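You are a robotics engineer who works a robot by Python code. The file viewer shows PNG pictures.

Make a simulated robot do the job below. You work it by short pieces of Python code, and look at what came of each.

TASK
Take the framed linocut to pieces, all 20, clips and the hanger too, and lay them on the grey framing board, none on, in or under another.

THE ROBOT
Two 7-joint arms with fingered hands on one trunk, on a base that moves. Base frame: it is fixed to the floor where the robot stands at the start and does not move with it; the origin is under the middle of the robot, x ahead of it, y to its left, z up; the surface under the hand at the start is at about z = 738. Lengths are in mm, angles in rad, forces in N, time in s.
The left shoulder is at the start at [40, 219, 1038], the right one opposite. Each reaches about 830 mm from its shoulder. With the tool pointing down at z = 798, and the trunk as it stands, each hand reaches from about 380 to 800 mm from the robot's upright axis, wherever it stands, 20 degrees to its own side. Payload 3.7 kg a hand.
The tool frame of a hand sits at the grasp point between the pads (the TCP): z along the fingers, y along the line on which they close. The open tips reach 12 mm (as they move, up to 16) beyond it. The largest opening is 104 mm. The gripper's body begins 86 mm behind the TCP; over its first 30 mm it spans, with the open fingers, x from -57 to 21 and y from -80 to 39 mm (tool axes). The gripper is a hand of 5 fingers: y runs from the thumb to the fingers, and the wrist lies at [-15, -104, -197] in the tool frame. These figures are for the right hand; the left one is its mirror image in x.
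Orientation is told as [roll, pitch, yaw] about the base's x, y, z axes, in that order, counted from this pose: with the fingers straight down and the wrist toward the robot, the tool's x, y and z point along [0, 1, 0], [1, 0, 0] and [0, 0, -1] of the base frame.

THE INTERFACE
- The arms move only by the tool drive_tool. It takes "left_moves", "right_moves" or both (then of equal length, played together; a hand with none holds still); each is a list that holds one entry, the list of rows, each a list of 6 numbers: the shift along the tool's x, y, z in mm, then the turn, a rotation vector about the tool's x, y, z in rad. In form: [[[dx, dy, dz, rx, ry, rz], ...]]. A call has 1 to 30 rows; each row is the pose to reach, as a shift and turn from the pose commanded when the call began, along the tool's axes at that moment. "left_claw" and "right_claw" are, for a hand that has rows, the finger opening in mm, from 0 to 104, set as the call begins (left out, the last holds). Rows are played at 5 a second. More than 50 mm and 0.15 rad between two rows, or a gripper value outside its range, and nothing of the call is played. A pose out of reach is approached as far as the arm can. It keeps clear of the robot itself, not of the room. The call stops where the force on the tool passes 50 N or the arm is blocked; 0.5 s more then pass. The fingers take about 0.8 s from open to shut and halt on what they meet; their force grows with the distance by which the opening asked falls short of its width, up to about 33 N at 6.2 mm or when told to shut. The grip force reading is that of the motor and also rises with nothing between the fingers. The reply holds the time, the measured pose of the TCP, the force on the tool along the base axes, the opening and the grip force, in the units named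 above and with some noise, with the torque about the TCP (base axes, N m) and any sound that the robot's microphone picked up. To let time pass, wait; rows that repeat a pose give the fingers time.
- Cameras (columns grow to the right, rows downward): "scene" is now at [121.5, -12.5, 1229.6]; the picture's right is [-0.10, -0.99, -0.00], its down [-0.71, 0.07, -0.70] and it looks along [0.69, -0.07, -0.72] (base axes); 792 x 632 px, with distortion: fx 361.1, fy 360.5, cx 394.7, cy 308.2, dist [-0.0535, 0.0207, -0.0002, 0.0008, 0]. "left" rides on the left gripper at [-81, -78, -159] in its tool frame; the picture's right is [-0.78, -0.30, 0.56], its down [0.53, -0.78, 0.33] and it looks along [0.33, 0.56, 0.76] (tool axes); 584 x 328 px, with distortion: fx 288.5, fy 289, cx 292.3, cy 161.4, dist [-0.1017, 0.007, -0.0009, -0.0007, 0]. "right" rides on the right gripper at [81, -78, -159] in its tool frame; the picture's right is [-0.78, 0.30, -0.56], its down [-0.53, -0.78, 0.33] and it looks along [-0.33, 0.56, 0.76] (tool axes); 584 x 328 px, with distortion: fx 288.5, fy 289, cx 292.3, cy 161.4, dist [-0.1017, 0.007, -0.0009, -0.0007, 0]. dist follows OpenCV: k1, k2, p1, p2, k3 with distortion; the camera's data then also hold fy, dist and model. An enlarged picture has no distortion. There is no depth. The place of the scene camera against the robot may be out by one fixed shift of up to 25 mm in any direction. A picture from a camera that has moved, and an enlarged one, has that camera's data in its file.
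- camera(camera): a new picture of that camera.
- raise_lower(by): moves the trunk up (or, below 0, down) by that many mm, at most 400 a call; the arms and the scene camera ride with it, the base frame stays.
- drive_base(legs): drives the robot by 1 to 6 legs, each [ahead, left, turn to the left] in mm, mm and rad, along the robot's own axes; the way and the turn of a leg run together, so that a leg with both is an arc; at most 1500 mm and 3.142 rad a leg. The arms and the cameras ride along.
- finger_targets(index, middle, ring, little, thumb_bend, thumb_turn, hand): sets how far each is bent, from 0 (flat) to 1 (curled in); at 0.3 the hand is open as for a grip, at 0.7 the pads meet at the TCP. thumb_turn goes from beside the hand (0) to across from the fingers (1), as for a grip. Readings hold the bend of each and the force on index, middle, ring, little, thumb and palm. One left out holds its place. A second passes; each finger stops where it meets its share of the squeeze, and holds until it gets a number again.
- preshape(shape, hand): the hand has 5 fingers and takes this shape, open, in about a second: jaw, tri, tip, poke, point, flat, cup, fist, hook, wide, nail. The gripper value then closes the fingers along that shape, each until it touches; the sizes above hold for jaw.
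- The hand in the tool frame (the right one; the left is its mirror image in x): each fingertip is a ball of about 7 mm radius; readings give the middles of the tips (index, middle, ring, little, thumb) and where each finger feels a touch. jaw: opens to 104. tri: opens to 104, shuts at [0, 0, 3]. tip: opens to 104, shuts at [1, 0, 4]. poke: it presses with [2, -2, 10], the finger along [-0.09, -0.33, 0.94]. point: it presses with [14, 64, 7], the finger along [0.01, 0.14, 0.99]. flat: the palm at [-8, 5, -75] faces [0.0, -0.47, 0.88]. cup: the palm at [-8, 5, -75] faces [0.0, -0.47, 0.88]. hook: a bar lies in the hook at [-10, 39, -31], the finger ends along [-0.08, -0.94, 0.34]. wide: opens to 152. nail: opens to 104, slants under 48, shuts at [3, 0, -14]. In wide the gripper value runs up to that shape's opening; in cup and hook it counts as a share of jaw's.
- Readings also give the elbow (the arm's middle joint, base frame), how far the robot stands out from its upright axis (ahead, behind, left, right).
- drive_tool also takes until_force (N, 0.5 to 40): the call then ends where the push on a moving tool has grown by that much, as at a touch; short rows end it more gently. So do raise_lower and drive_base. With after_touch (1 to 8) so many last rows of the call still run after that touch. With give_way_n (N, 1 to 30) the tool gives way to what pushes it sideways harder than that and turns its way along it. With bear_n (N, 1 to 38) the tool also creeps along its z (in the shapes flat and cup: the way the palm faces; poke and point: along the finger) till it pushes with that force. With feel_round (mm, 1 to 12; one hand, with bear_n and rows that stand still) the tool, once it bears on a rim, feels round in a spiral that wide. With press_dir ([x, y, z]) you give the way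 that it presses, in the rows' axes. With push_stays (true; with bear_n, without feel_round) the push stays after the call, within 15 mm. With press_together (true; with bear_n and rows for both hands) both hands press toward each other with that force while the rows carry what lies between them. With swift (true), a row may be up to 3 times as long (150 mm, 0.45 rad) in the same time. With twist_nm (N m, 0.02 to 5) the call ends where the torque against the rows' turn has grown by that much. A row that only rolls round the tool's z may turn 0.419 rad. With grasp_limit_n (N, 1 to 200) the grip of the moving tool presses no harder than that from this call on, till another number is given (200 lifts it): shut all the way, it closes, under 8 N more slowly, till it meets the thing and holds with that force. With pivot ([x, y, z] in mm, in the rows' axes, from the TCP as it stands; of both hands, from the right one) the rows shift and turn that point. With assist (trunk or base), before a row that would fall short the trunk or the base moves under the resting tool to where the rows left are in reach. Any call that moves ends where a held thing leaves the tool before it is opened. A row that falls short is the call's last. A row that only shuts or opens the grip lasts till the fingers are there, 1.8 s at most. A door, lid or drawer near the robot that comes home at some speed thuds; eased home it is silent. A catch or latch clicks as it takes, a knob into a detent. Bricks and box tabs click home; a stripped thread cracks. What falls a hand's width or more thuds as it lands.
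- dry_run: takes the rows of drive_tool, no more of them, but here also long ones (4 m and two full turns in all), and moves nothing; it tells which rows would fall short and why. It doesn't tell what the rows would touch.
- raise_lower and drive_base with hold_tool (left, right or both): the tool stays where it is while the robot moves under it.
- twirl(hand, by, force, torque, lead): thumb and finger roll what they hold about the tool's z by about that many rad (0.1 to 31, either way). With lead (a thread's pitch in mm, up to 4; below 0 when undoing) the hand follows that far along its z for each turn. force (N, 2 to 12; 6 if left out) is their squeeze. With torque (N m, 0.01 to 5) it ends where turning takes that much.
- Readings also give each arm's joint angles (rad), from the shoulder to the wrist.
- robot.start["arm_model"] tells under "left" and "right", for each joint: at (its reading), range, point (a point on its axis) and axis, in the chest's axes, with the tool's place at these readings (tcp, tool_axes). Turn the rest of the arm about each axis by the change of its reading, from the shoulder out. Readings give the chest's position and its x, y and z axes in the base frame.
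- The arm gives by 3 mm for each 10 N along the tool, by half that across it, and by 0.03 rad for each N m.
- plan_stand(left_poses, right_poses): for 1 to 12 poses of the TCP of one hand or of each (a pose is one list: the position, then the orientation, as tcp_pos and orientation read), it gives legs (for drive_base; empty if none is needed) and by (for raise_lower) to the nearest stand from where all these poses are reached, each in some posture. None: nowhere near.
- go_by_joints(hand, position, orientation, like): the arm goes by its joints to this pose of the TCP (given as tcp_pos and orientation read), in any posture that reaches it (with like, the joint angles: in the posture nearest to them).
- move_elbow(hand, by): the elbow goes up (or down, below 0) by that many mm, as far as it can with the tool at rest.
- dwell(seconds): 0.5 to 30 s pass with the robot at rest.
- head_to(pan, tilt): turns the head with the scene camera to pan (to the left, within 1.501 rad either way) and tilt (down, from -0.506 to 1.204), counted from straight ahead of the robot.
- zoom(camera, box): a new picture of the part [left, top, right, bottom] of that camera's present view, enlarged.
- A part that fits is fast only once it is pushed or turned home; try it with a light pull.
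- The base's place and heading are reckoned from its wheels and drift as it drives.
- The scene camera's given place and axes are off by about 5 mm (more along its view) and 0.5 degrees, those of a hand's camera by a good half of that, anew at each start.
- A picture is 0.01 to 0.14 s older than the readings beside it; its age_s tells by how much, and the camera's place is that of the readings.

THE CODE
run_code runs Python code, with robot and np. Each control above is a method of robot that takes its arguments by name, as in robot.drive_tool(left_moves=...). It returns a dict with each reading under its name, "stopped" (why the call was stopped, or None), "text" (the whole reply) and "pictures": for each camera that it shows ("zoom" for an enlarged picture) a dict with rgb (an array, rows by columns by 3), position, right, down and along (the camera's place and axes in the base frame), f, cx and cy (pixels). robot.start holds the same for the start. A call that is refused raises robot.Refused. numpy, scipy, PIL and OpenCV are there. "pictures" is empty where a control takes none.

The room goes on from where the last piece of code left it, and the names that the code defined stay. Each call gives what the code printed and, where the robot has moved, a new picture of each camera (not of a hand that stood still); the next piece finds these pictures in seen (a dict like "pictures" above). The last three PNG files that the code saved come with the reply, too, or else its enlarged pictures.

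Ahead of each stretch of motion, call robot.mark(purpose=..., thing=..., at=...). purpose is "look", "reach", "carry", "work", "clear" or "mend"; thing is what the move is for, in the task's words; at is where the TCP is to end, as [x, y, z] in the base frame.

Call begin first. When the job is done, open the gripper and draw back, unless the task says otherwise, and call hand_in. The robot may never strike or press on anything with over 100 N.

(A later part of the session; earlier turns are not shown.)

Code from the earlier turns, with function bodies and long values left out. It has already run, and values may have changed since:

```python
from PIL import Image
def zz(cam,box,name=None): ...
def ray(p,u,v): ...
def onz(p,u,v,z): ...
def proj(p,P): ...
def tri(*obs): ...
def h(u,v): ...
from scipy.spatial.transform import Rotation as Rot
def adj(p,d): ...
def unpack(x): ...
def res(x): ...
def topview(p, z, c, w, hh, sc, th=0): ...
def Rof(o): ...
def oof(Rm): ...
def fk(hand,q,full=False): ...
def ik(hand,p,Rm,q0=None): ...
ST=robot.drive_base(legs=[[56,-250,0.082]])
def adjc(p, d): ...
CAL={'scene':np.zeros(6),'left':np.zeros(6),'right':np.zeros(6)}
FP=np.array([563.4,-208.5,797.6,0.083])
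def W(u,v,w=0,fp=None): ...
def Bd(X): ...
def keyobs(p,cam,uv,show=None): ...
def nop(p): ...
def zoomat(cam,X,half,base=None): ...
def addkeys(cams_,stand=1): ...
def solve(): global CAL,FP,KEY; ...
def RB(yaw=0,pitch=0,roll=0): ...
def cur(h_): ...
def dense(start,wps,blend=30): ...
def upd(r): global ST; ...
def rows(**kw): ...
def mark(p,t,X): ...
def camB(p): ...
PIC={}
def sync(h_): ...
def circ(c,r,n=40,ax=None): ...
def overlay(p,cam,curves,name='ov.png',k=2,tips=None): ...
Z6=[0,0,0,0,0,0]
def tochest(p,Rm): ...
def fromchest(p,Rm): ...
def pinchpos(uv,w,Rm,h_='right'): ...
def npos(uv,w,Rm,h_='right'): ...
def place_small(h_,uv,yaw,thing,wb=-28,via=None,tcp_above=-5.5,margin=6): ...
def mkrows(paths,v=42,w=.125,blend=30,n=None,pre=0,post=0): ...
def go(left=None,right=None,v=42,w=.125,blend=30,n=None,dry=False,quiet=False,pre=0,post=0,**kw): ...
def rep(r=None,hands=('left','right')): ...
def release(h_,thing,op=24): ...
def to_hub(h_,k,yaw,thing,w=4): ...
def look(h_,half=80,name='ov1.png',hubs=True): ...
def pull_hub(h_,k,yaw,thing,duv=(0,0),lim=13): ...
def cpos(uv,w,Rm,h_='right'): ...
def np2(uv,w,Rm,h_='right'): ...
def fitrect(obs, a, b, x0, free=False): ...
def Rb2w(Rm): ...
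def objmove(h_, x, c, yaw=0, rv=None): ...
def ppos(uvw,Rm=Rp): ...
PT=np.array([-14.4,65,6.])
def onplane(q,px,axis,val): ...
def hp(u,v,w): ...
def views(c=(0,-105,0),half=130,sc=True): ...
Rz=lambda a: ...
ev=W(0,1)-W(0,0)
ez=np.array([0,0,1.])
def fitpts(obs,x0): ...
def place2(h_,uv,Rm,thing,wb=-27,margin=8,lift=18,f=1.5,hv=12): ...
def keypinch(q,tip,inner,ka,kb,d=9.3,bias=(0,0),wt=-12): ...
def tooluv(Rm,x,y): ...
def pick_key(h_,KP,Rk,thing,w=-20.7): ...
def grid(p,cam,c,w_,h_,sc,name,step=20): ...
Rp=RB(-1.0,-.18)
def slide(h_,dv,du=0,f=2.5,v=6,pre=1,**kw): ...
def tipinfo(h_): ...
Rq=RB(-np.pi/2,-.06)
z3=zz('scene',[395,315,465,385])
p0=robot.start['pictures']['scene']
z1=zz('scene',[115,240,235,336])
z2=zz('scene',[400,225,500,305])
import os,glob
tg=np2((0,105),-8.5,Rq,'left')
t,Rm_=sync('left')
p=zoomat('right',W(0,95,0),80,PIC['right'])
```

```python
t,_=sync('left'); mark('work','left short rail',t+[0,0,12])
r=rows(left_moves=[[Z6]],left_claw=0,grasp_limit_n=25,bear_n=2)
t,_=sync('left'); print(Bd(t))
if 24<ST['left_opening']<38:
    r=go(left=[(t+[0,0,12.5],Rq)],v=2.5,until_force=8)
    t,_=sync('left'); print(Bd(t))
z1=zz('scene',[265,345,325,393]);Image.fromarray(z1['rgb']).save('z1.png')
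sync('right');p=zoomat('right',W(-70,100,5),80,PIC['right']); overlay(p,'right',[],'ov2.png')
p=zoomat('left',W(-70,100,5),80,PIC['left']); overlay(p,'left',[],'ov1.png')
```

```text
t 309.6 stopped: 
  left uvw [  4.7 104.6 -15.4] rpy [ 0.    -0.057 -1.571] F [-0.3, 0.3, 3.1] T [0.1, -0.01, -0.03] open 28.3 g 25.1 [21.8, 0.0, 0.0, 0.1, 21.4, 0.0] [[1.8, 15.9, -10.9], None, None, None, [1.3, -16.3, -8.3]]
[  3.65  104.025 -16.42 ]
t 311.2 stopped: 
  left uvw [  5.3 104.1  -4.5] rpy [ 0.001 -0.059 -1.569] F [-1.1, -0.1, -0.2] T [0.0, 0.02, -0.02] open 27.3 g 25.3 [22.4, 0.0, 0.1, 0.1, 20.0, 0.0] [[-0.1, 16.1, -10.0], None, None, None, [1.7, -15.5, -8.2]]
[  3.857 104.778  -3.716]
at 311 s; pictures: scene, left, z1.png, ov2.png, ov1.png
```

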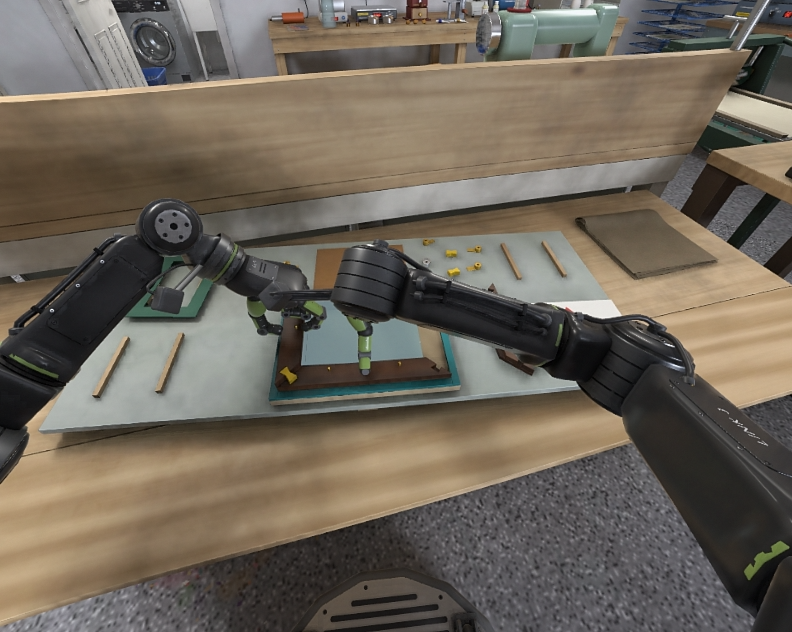

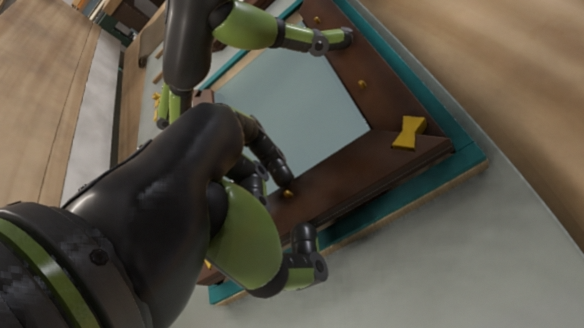

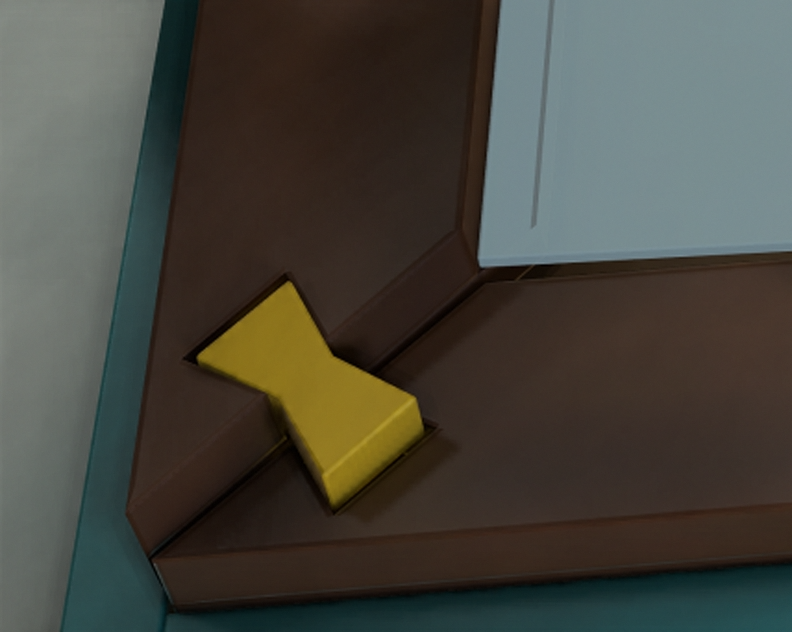

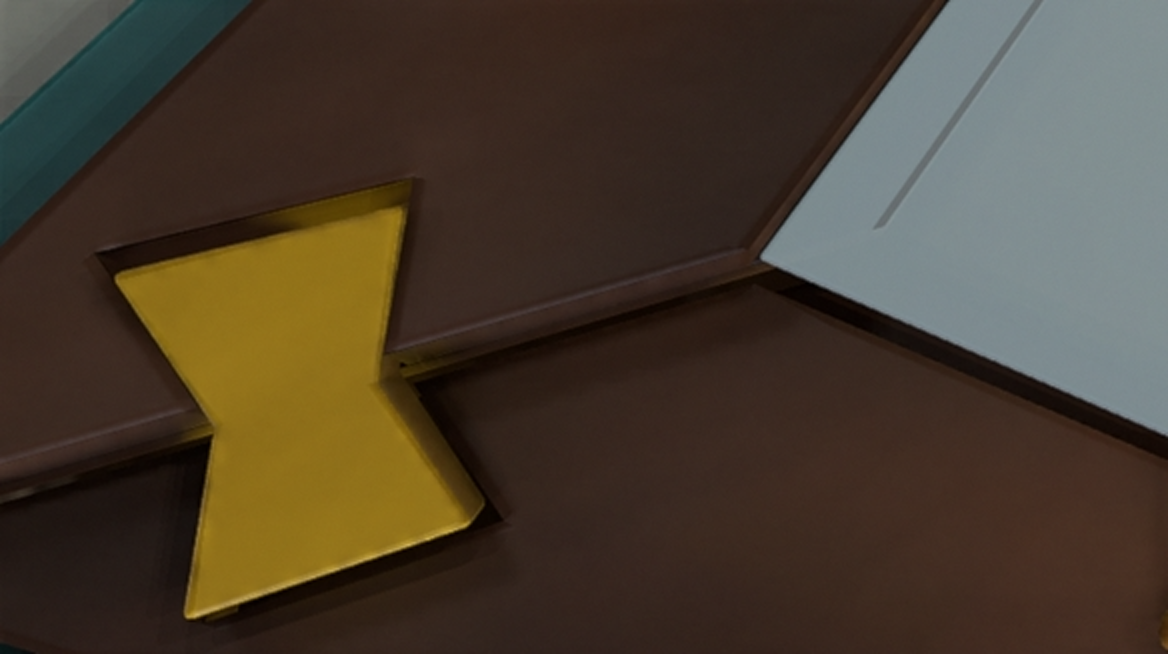

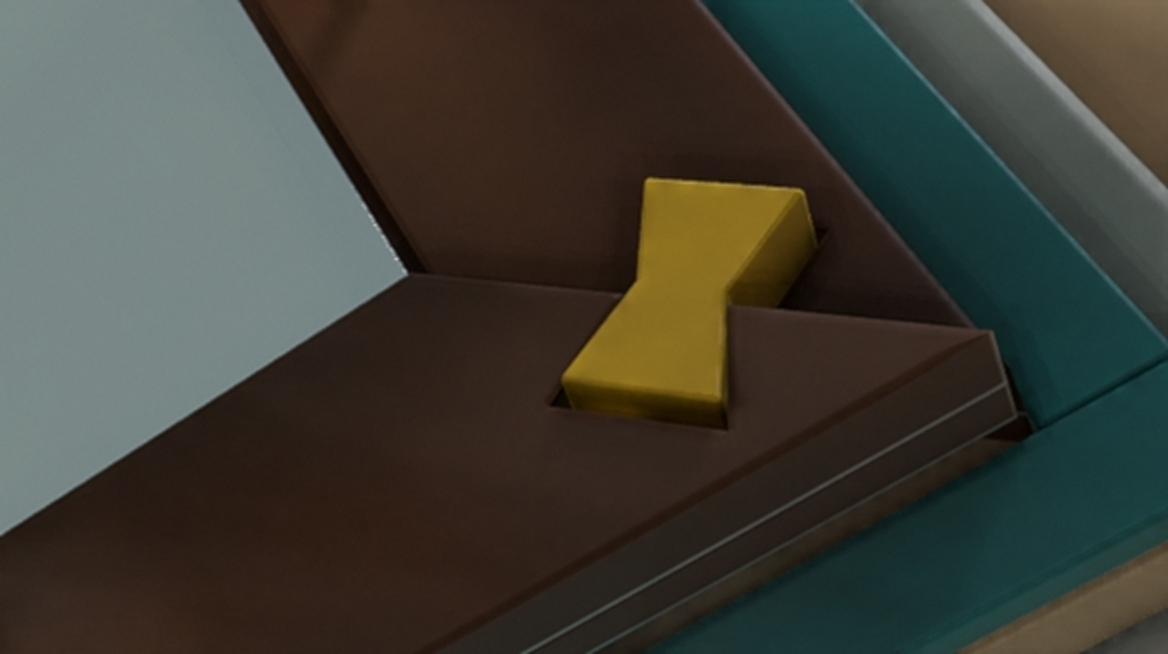

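```python
t,_=sync('left'); mark('work','left short rail',t+[0,0,5])
r=go(left=[(t+[0,0,5],Rq)],v=2.5,until_force=8)
t,_=sync('left'); print(Bd(t))
z1=zz('scene',[265,345,325,393]);Image.fromarray(z1['rgb']).save('z1.png')
sync('right');p=zoomat('right',W(70,100,5),80,PIC['right']); overlay(p,'right',[],'ov2.png')
p=zoomat('left',W(80,105,10),60,PIC['left']); overlay(p,'left',[],'ov1.png')
```

```text
t 312.1 stopped: 
  left uvw [  2.7 104.7   0.7] rpy [ 0.001 -0.059 -1.569] F [-0.3, -0.1, -1.6] T [0.04, 0.03, 0.02] open 27.3 g 25.2 [22.5, 0.0, 0.0, 0.1, 20.2, 0.0] [[0.6, 15.8, -9.8], None, None, None, [0.6, -16.2, -8.3]]
[  3.43  102.974   1.161]
at 312 s; pictures: scene, left, z1.png, ov2.png, ov1.png
```

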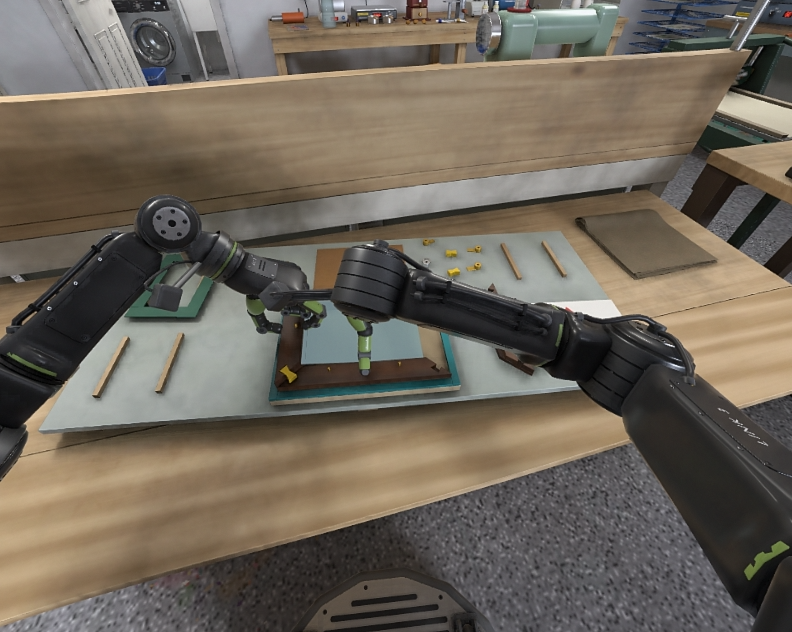

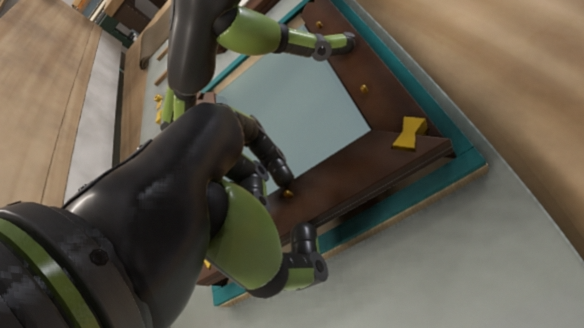

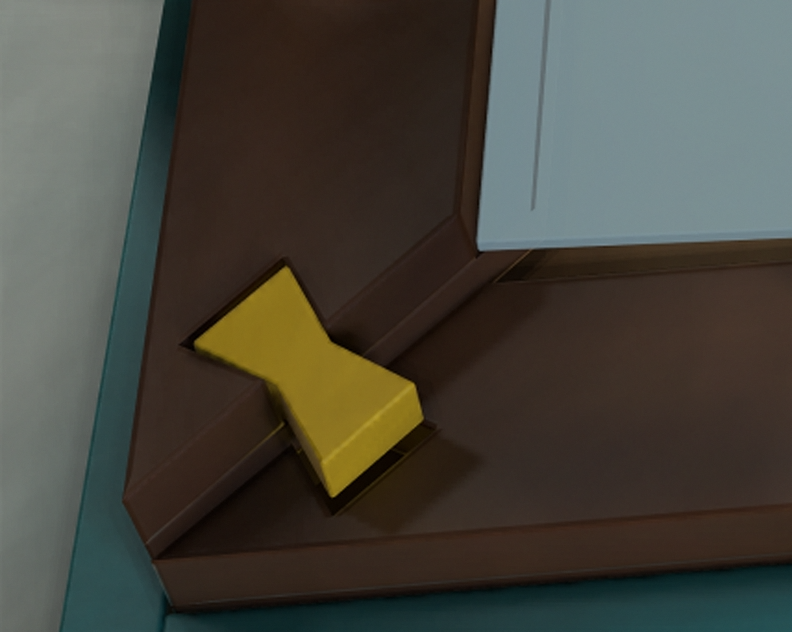

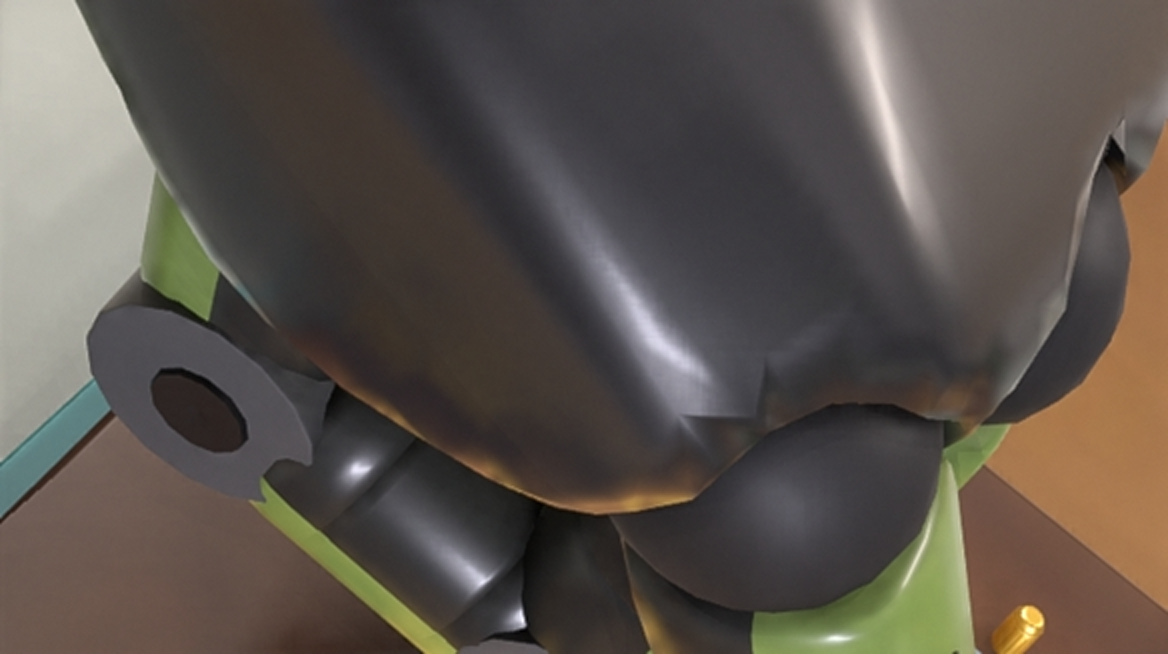

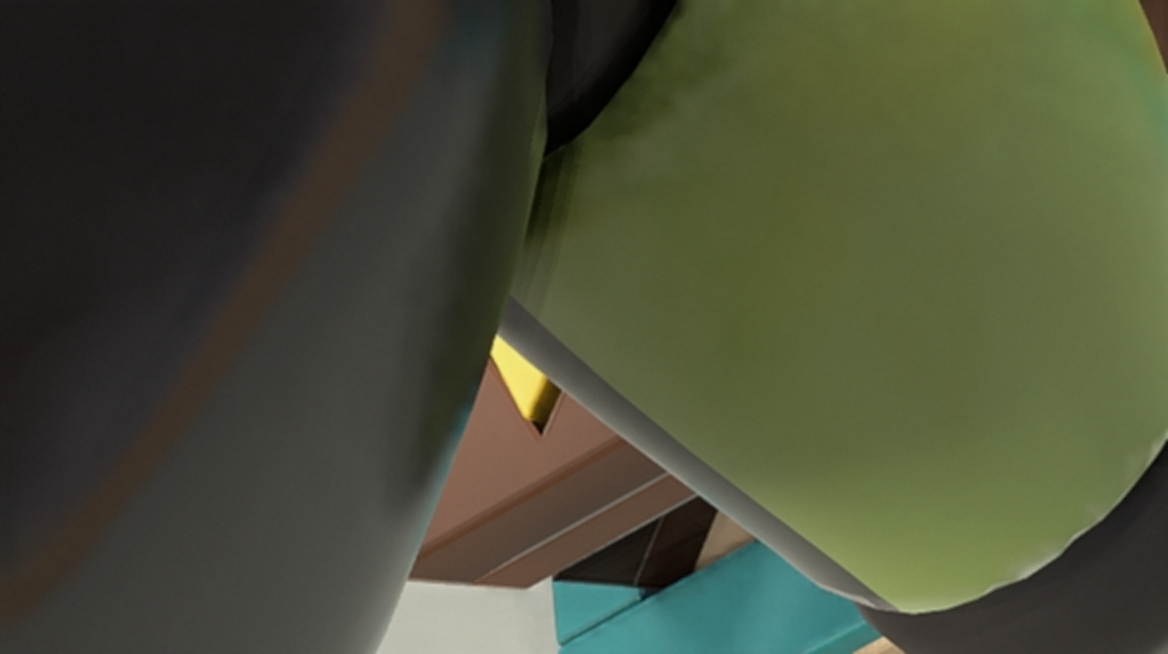

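```python
t,_=sync('left'); mark('carry','left short rail',np2((0,232),-19,Rq,'left'))
tt=t+26*ev
r=go(left=[(tt,Rq)],v=3,until_force=5)
t,_=sync('left'); print(Bd(t))
z1=zz('scene',[245,300,365,396]);Image.fromarray(z1['rgb']).save('z1.png')
sync('right')
Image.fromarray(PIC['right']['rgb']).resize((1168,656),Image.BICUBIC).save('r.png')
pl=zoomat('left',W(-50,125,10),110,PIC['left']); overlay(pl,'left',[],'ov1.png')
```

```text
t 314.6 stopped: 
  left uvw [  4.7 130.6  -0.3] rpy [-0.002 -0.068 -1.57 ] F [0.0, 0.2, -0.3] T [0.02, 0.01, 0.02] open 27.3 g 24.6 [22.0, 0.1, 0.1, 0.0, 20.1, 0.0] [[0.2, 16.0, -9.3], None, None, None, [1.5, -16.6, -7.6]]
[  2.766 130.097   2.266]
at 315 s; pictures: scene, left, z1.png, r.png, ov1.png
```

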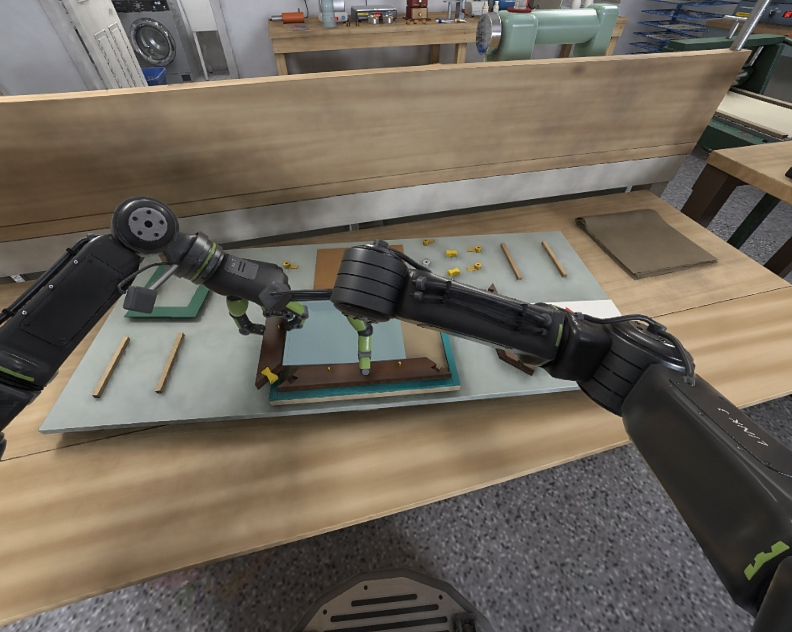

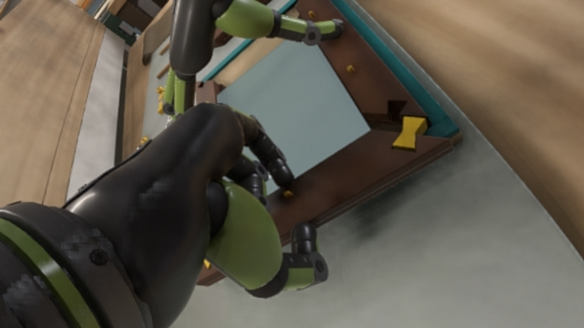

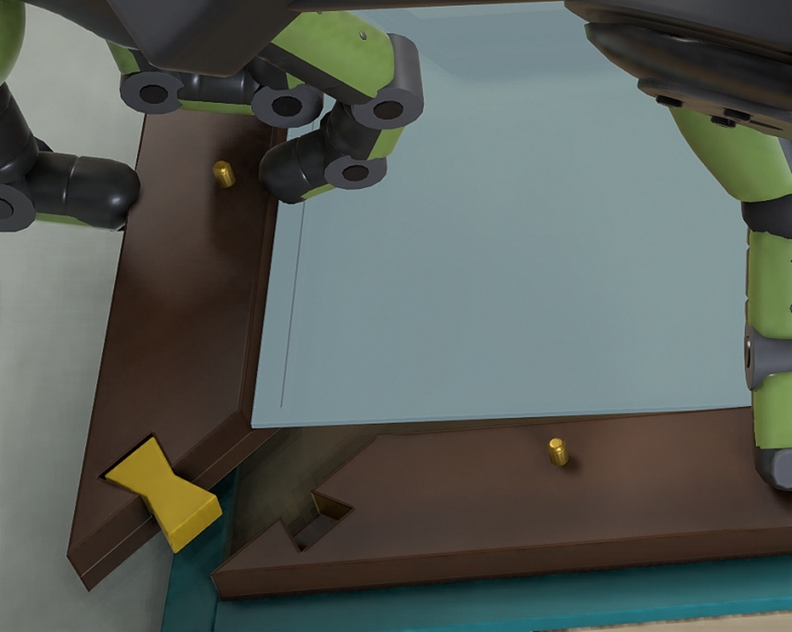

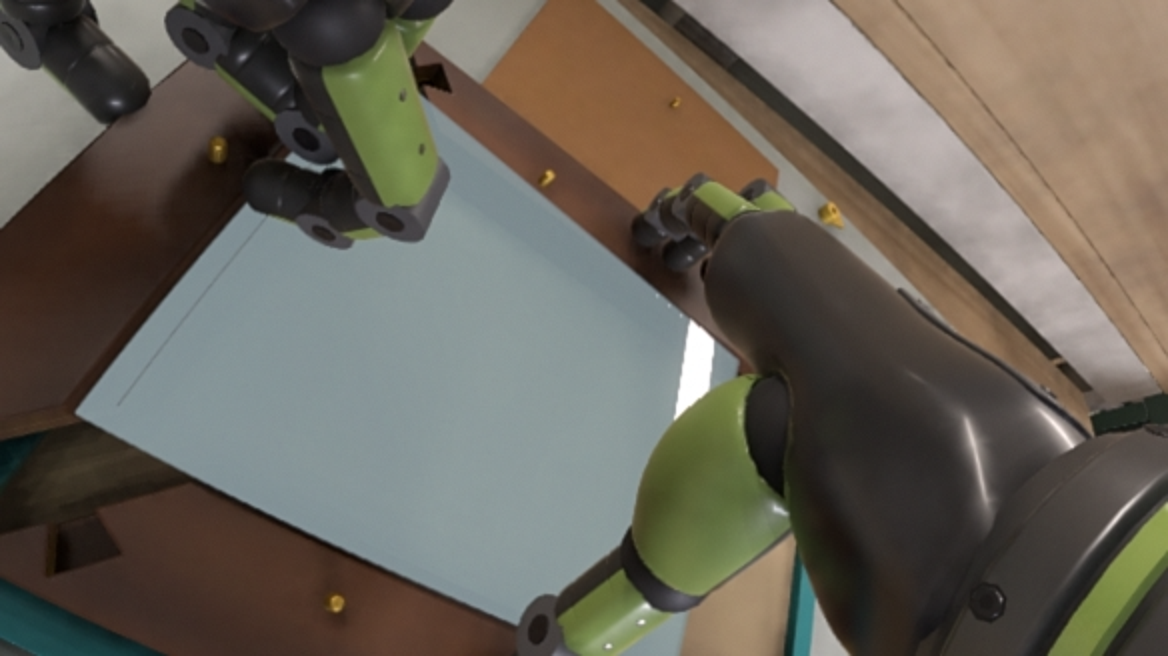

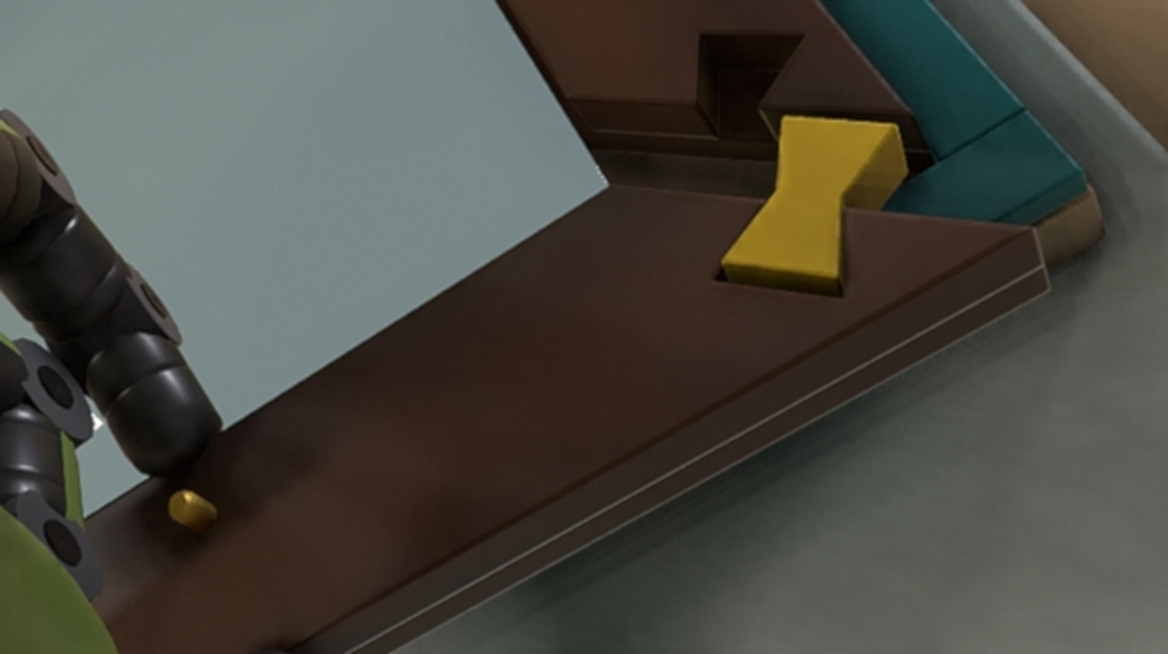

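```python
pf=zoomat('left',W(85,140,10),50,PIC['left']); overlay(pf,'left',[],'ov2.png')
qs=adjc(z1,CAL['scene']); ql=adjc(pl,CAL['left'])
obs=[(qs,(-96,16,0),(67,556)),(qs,(-96,16,-15),(88,590)),(qs,(-64,-16,0),(241,411)),(qs,(0,-5.5,6.6),(221,166)),
(ql,(-96,16,0),h(1033,229)),(ql,(-96,16,-15),h(1049,290)),(ql,(-64,-16,0),h(608,184)),(ql,(0,-5.5,6.6),h(180,504))]
xr,res=fitpts(obs,np.array([0,131,15,0,0,0.])); print(xr.round(3),res)
print(Rp, PT); print(oof(Rp)-[0,0,FP[3]])
```

```text
[ -0.247 130.796  15.743  -0.027  -0.025   0.004] [ 0.6 -1.2  0.9 -0.5  1.  -1.5  0.5 -1.3  1.4  0.2  1.5  0.3  1.3  0.2  0.9  0.4]
[[ 0.793  0.6    0.109]
 [ 0.61  -0.78  -0.142]
 [ 0.     0.179 -0.984]] [-14.4  65.    6. ]
[ 0.   -0.18 -1.  ]
at 315 s; pictures: ov2.png
```

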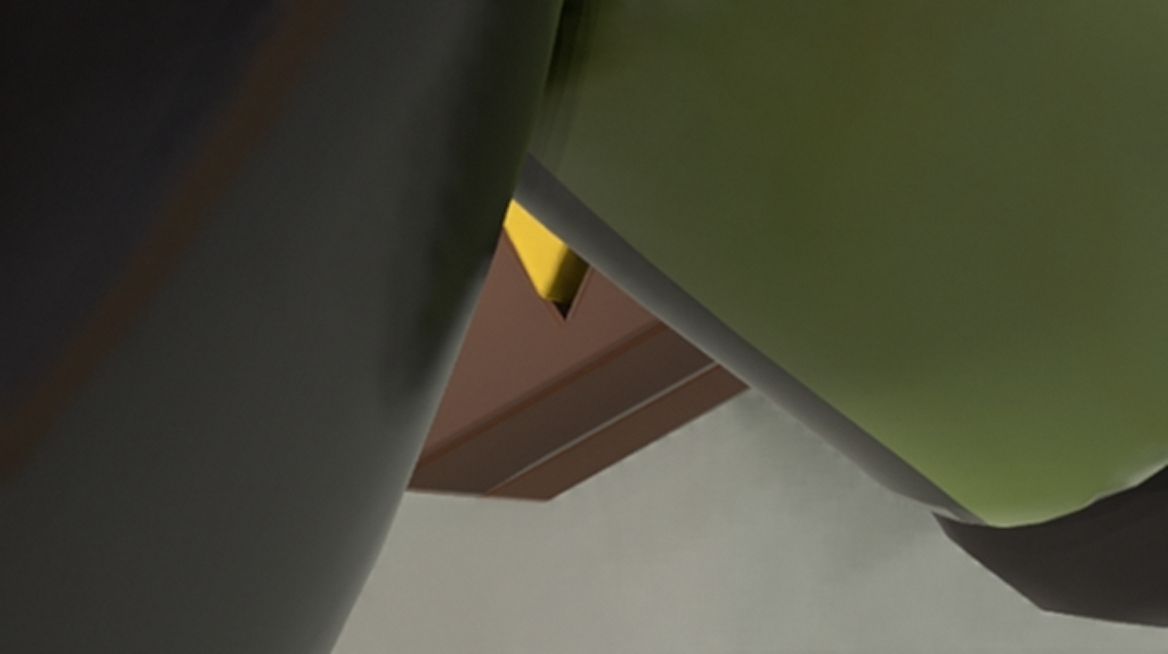

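```python
obs2=obs+[(adjc(pf,CAL['left']),(96,16,-15),h(551,499))]
xr,res=fitpts(obs2,xr); print(xr.round(3),res)
sync('left');sync('right')
PTR=np.array([14.4,65,6.]); RpR=RB(1.0,-.12)
def pposR(uvw,Rm=None): 
    Rm=RpR if Rm is None else Rm
    return W(*uvw)-Rm@PTR
pathL=[objmove('left',xr,c) for c in [(0,142,10),(0,163,9),(0,180,2),(0,228,1.3)]]
tR,RR=cur('right')
pathR=[(tR+[0,0,36],RR),(pposR((0,46,34)),RpR)]
m=mkrows({'left':pathL},v=8,blend=8,n=16); m.update(mkrows({'right':pathR},v=42,blend=12,n=16))
print(robot.dry_run(**m)['text'])
print([Bd(p[0]).round(1) for p in pathL],[Bd(p[0]).round(1) for p in pathR])
print(np.round(m['right_moves'][0],2))
```

```text
[ -0.345 130.893  16.747  -0.007  -0.04    0.007] [ 0.8 -1.   0.8 -0.6  1.2 -1.3  0.3 -1.8  1.4  0.1  1.5  0.6  1.4  0.3  0.5 -0.   0.3  0.1]
every row is in reach
left fingertips at the last pose, as now bent (base frame): [[548.0, 4.0, 799.0], [558.0, 32.0, 842.0], [575.0, 35.0, 849.0], [587.0, 37.0, 852.0], [545.0, 47.0, 797.0]]
right fingertips at the last pose, as now bent (base frame): [[572.0, -149.0, 844.0], [588.0, -156.0, 843.0], [603.0, -163.0, 847.0], [614.0, -179.0, 865.0], [501.0, -296.0, 828.0]]
[array([  2.5, 141.3,  -4.6]), array([  2.5, 162.3,  -5.6]), array([  2.5, 179.3, -12.6]), array([  2.5, 227.3, -13.3])] [array([ 2.8, -1.9, 29.7]), array([-23.1, -16.7,  32.2])]
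[[ -0.     0.22 -11.18  -0.    -0.     0.  ]
 [ -1.36  -1.73 -32.99  -0.    -0.     0.  ]
 [ -2.15  -3.09 -34.52  -0.01   0.01  -0.08]
 [ -2.96  -4.46 -35.53  -0.02   0.01  -0.17]
 [ -3.88  -6.06 -36.32  -0.02   0.02  -0.25]
 [ -4.94  -7.89 -36.88  -0.03   0.02  -0.33]
 [ -6.11  -9.94 -37.21  -0.04   0.03  -0.41]
 [ -7.34 -12.07 -37.45  -0.05   0.03  -0.5 ]
 [ -8.57 -14.2  -37.7   -0.05   0.04  -0.58]
 [ -9.79 -16.33 -37.94  -0.06   0.05  -0.66]
 [-11.02 -18.47 -38.18  -0.07   0.05  -0.74]
 [-12.24 -20.6  -38.43  -0.08   0.06  -0.83]
 [-13.47 -22.73 -38.67  -0.08   0.06  -0.91]
 [-14.27 -24.11 -38.83  -0.09   0.07  -0.96]
 [-14.7  -24.87 -38.92  -0.09   0.07  -0.99]
 [-14.85 -25.14 -38.95  -0.09   0.07  -1.  ]]
at 315 s; pictures: scene
```

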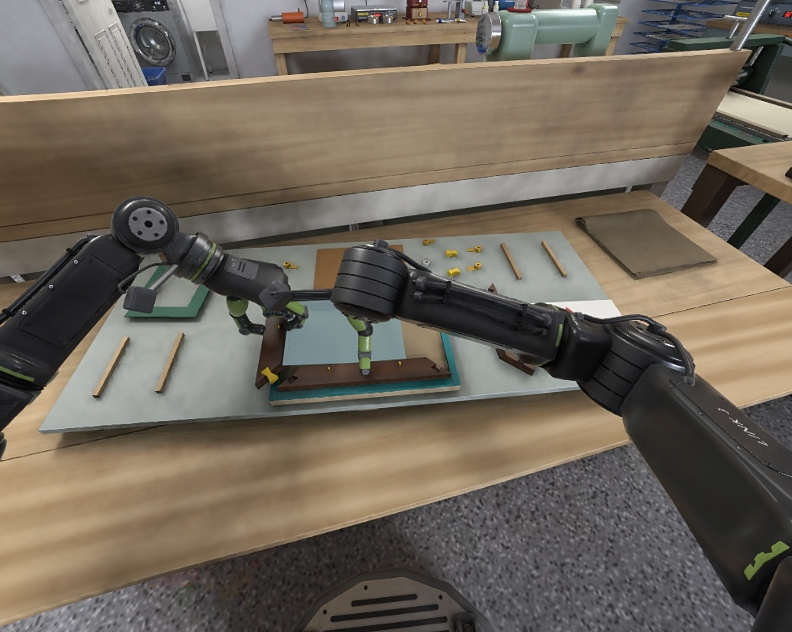

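```python
mark('carry','left short rail',pathL[-1][0])
r=rows(**m)
sync('left');sync('right')
z1=zz('scene',[185,280,425,410]);Image.fromarray(z1['rgb']).save('z1.png')
```

```text
t 318.8 stopped: 
  left uvw [  4.  227.7 -13.2] rpy [-0.034 -0.054 -1.576] F [-0.2, 0.5, -0.7] T [0.03, -0.02, -0.01] open 26.6 g 25.1 [21.8, 0.1, 0.0, 0.0, 21.6, 0.0] [[1.4, 16.5, -10.4], None, None, None, [-0.4, -16.3, -8.5]]
  right uvw [-25.8 -15.7  23.8] rpy [ 0.013 -0.104  0.995] F [0.0, -0.6, -0.8] T [0.01, 0.0, -0.01] open 149.9 g 0.0 [0.0, 0.0, 0.0, 0.0, 0.0, 0.0]
at 319 s; pictures: scene, right, left, z1.png
```

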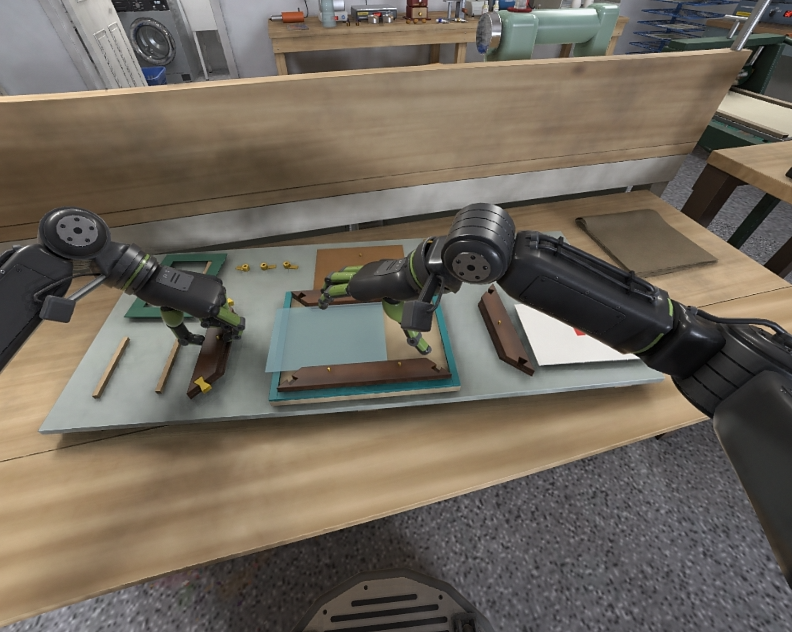

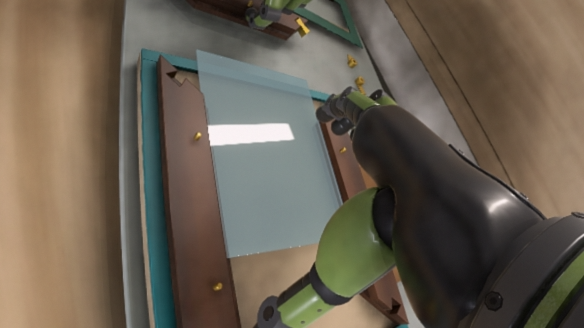

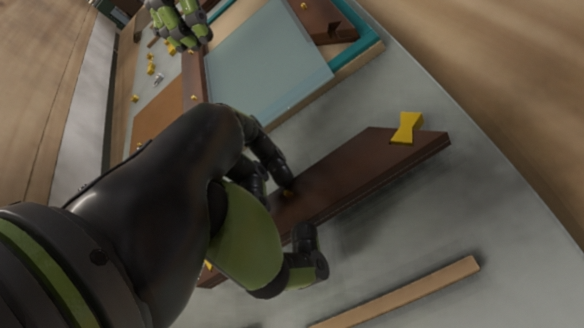

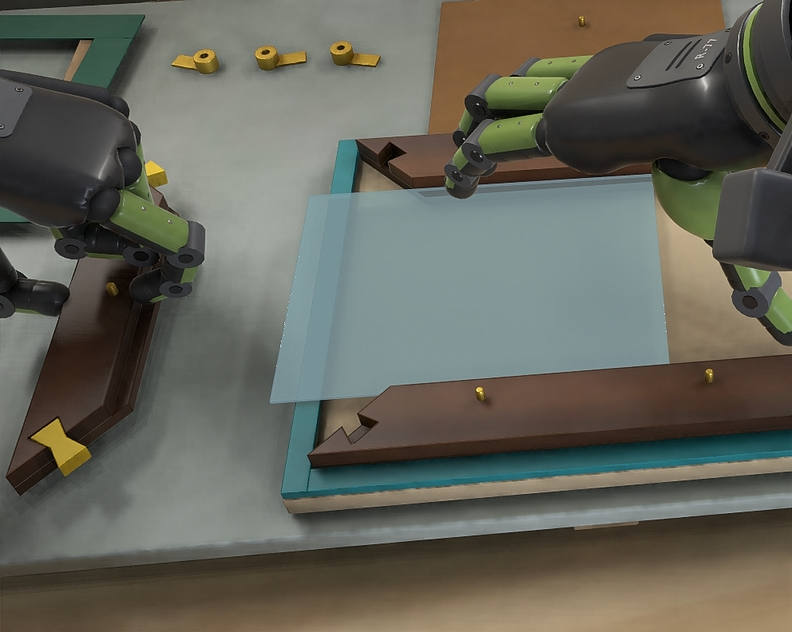

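```python
t,Rm_=sync('left')
xr2=np.array([0,228,1.3,0,0,0.])
rail_pts=lambda x,L=96,l=64:[W(*(x[:3]+Rot.from_rotvec(x[3:6]).apply(p))) for p in [(-L,16,-15),(-L,16,0),(-l,-16,0),(l,-16,0),(L,16,0),(L,16,-15),(L,16,0),(-L,16,0)]]
overlay(PIC['left'],'left',[np.array(rail_pts(xr2))],'ov1.png')
overlay(z1,'scene',[np.array(rail_pts(xr2))],'ov2.png')
tgt=t+12*ev-13.3*ez
mark('carry','left short rail',tgt)
r=go(left=[(t+12*ev-6*ez,None),(t+12*ev-18*ez,None)],v=3.5,blend=4,until_force=2.5)
t,Rm_=sync('left');print(Bd(t))
z1=zz('scene',[150,290,290,402]);Image.fromarray(z1['rgb']).save('z1.png')
```

```text
t 320.9 stopped: stopped in row 8 (left hand): the force on the tool changed by as much as was asked; the c
  left uvw [  4.3 239.6 -28.6] rpy [-0.034 -0.056 -1.576] F [0.3, -0.9, 0.9] T [-0.01, 0.03, 0.02] open 26.4 g 24.8 [21.6, 0.1, 0.0, 0.1, 21.6, 0.0] [[0.7, 16.1, -10.1], None, None, None, [-0.7, -15.9, -8.4]]
[  2.316 239.639 -26.089]
at 321 s; pictures: scene, left, ov1.png, ov2.png, z1.png
```

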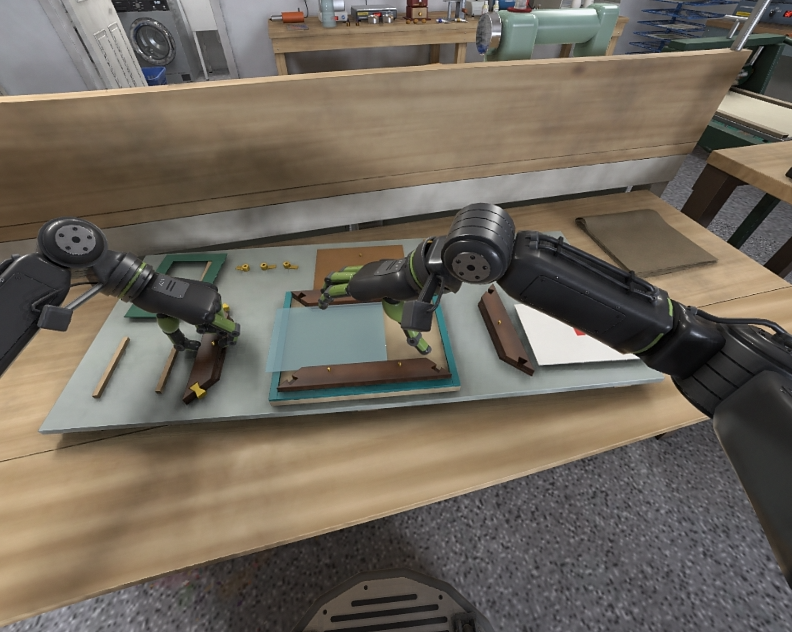

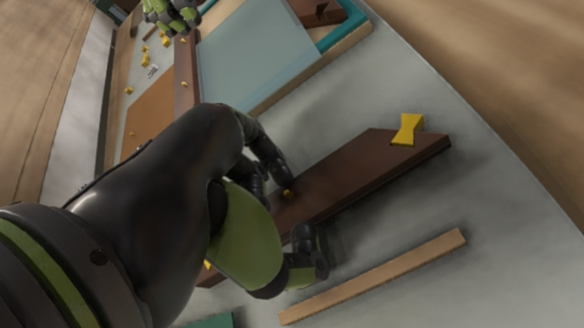

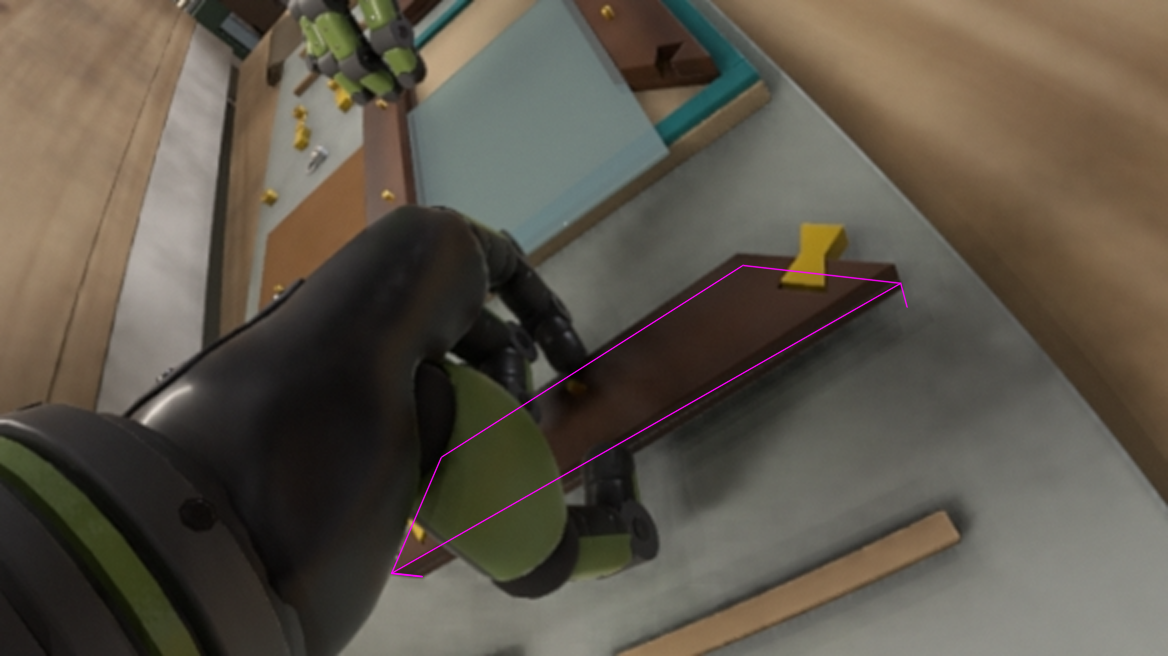

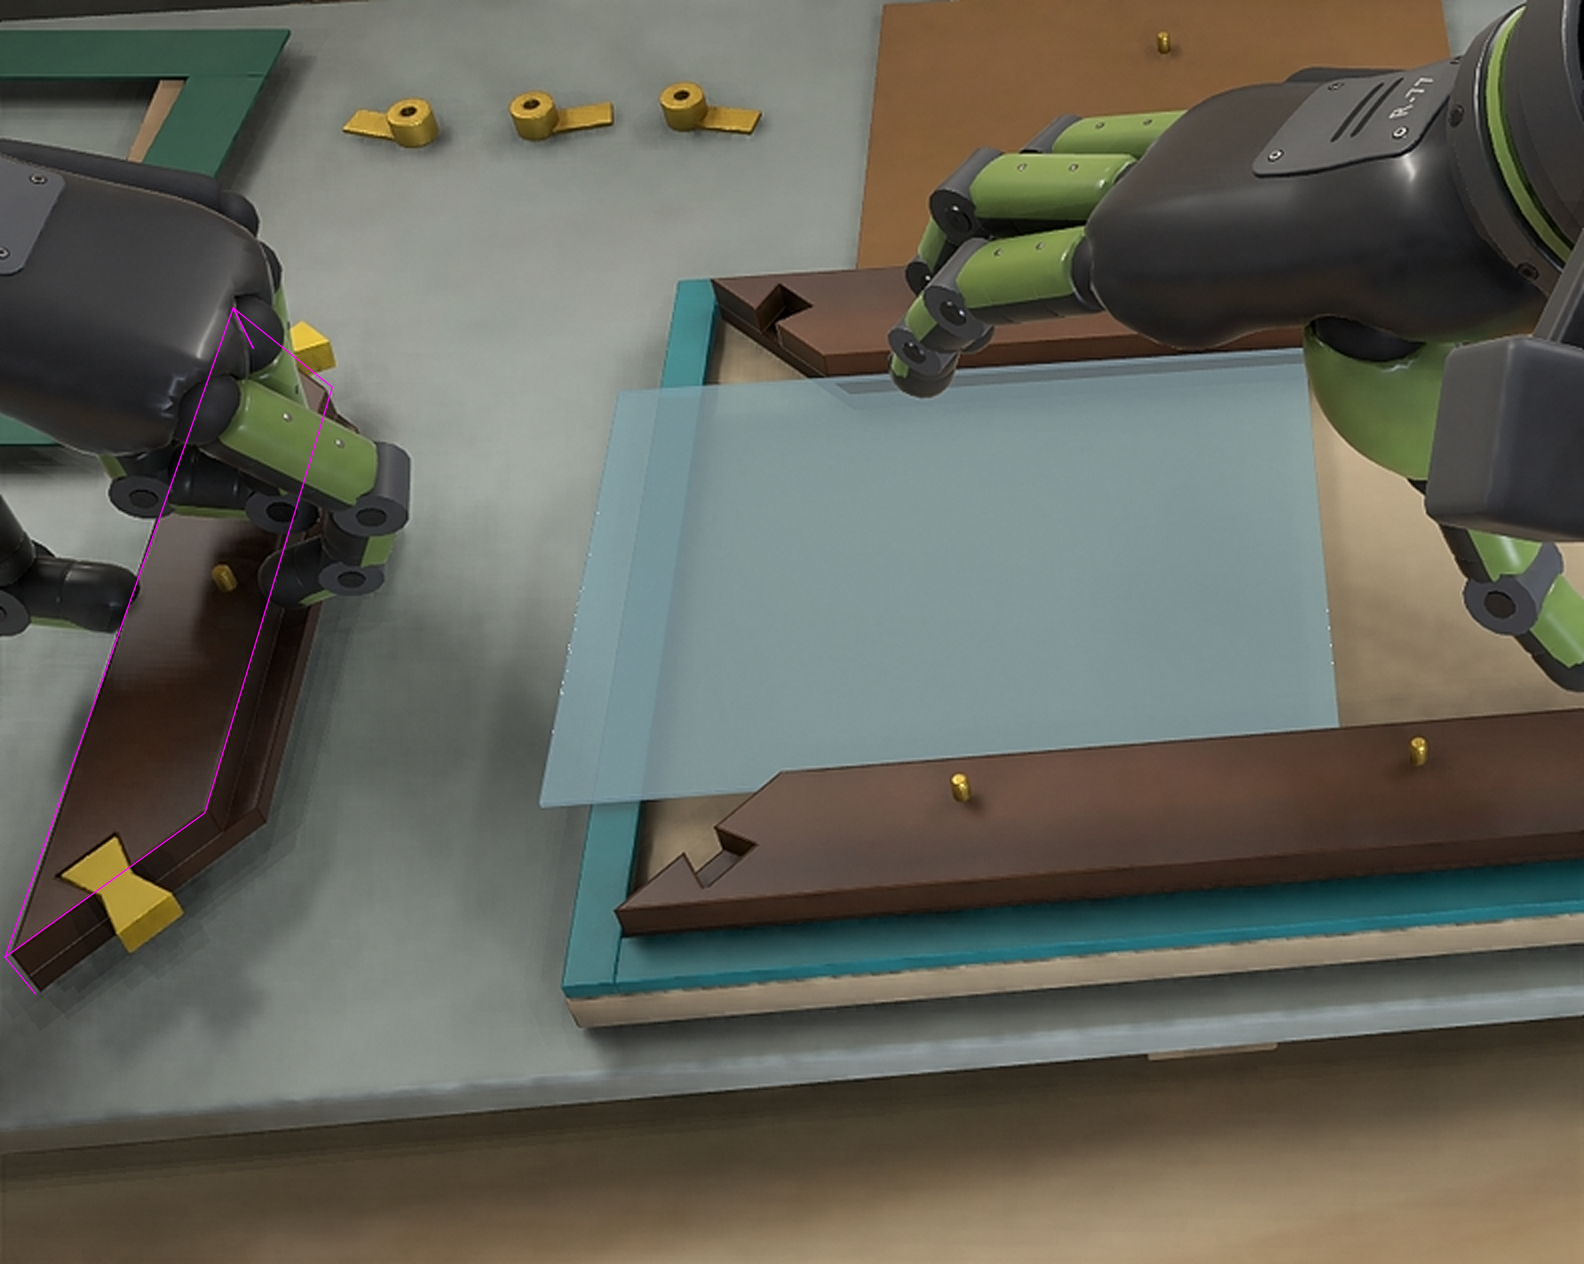

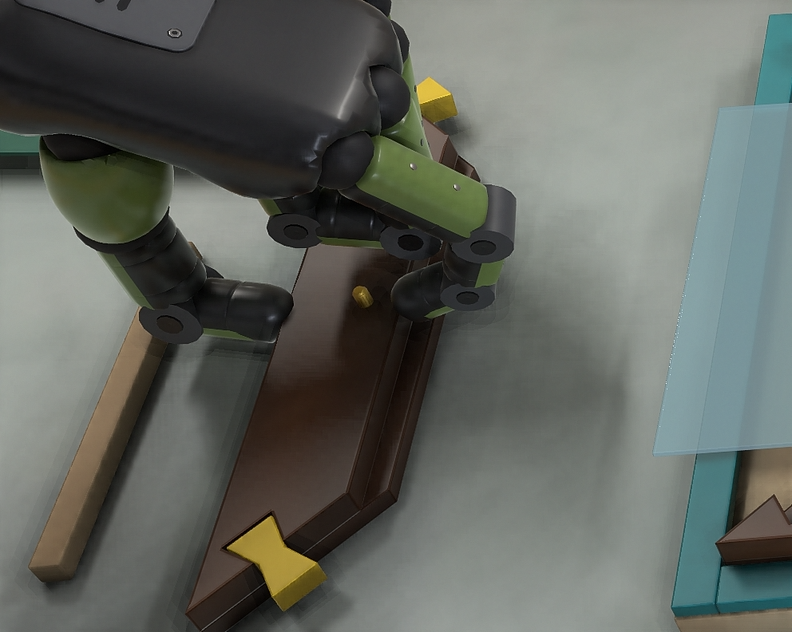

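```python
release('left','left short rail',op=40); rep(ST,['left'])
zk=zz('scene',[172,368,222,408]);Image.fromarray(zk['rgb']).save('z1.png')
sync('left'); pk=zoomat('left',W(-85,235,-12),50,PIC['left']); overlay(pk,'left',[],'ov1.png')
pkf=zoomat('right',W(85,235,-12),40,PIC['right']); overlay(pkf,'right',[],'ov2.png')
```

```text
t 322.2 stopped: 
  left uvw [  4.1 239.3 -28.9] rpy [-0.034 -0.054 -1.576] F [-0.6, -0.8, 1.0] T [-0.02, 0.03, 0.0] open 40.1 g 0.0 [0.0, 0.1, 0.0, 0.0, 0.1, 0.0] [[0.7, 16.1, -10.1], None, None, None, [-0.7, -15.9, -8.4]]
  > left_mean force: [0.06, -0.08, 0.42]
at 322 s; pictures: scene, left, z1.png, ov1.png, ov2.png
```

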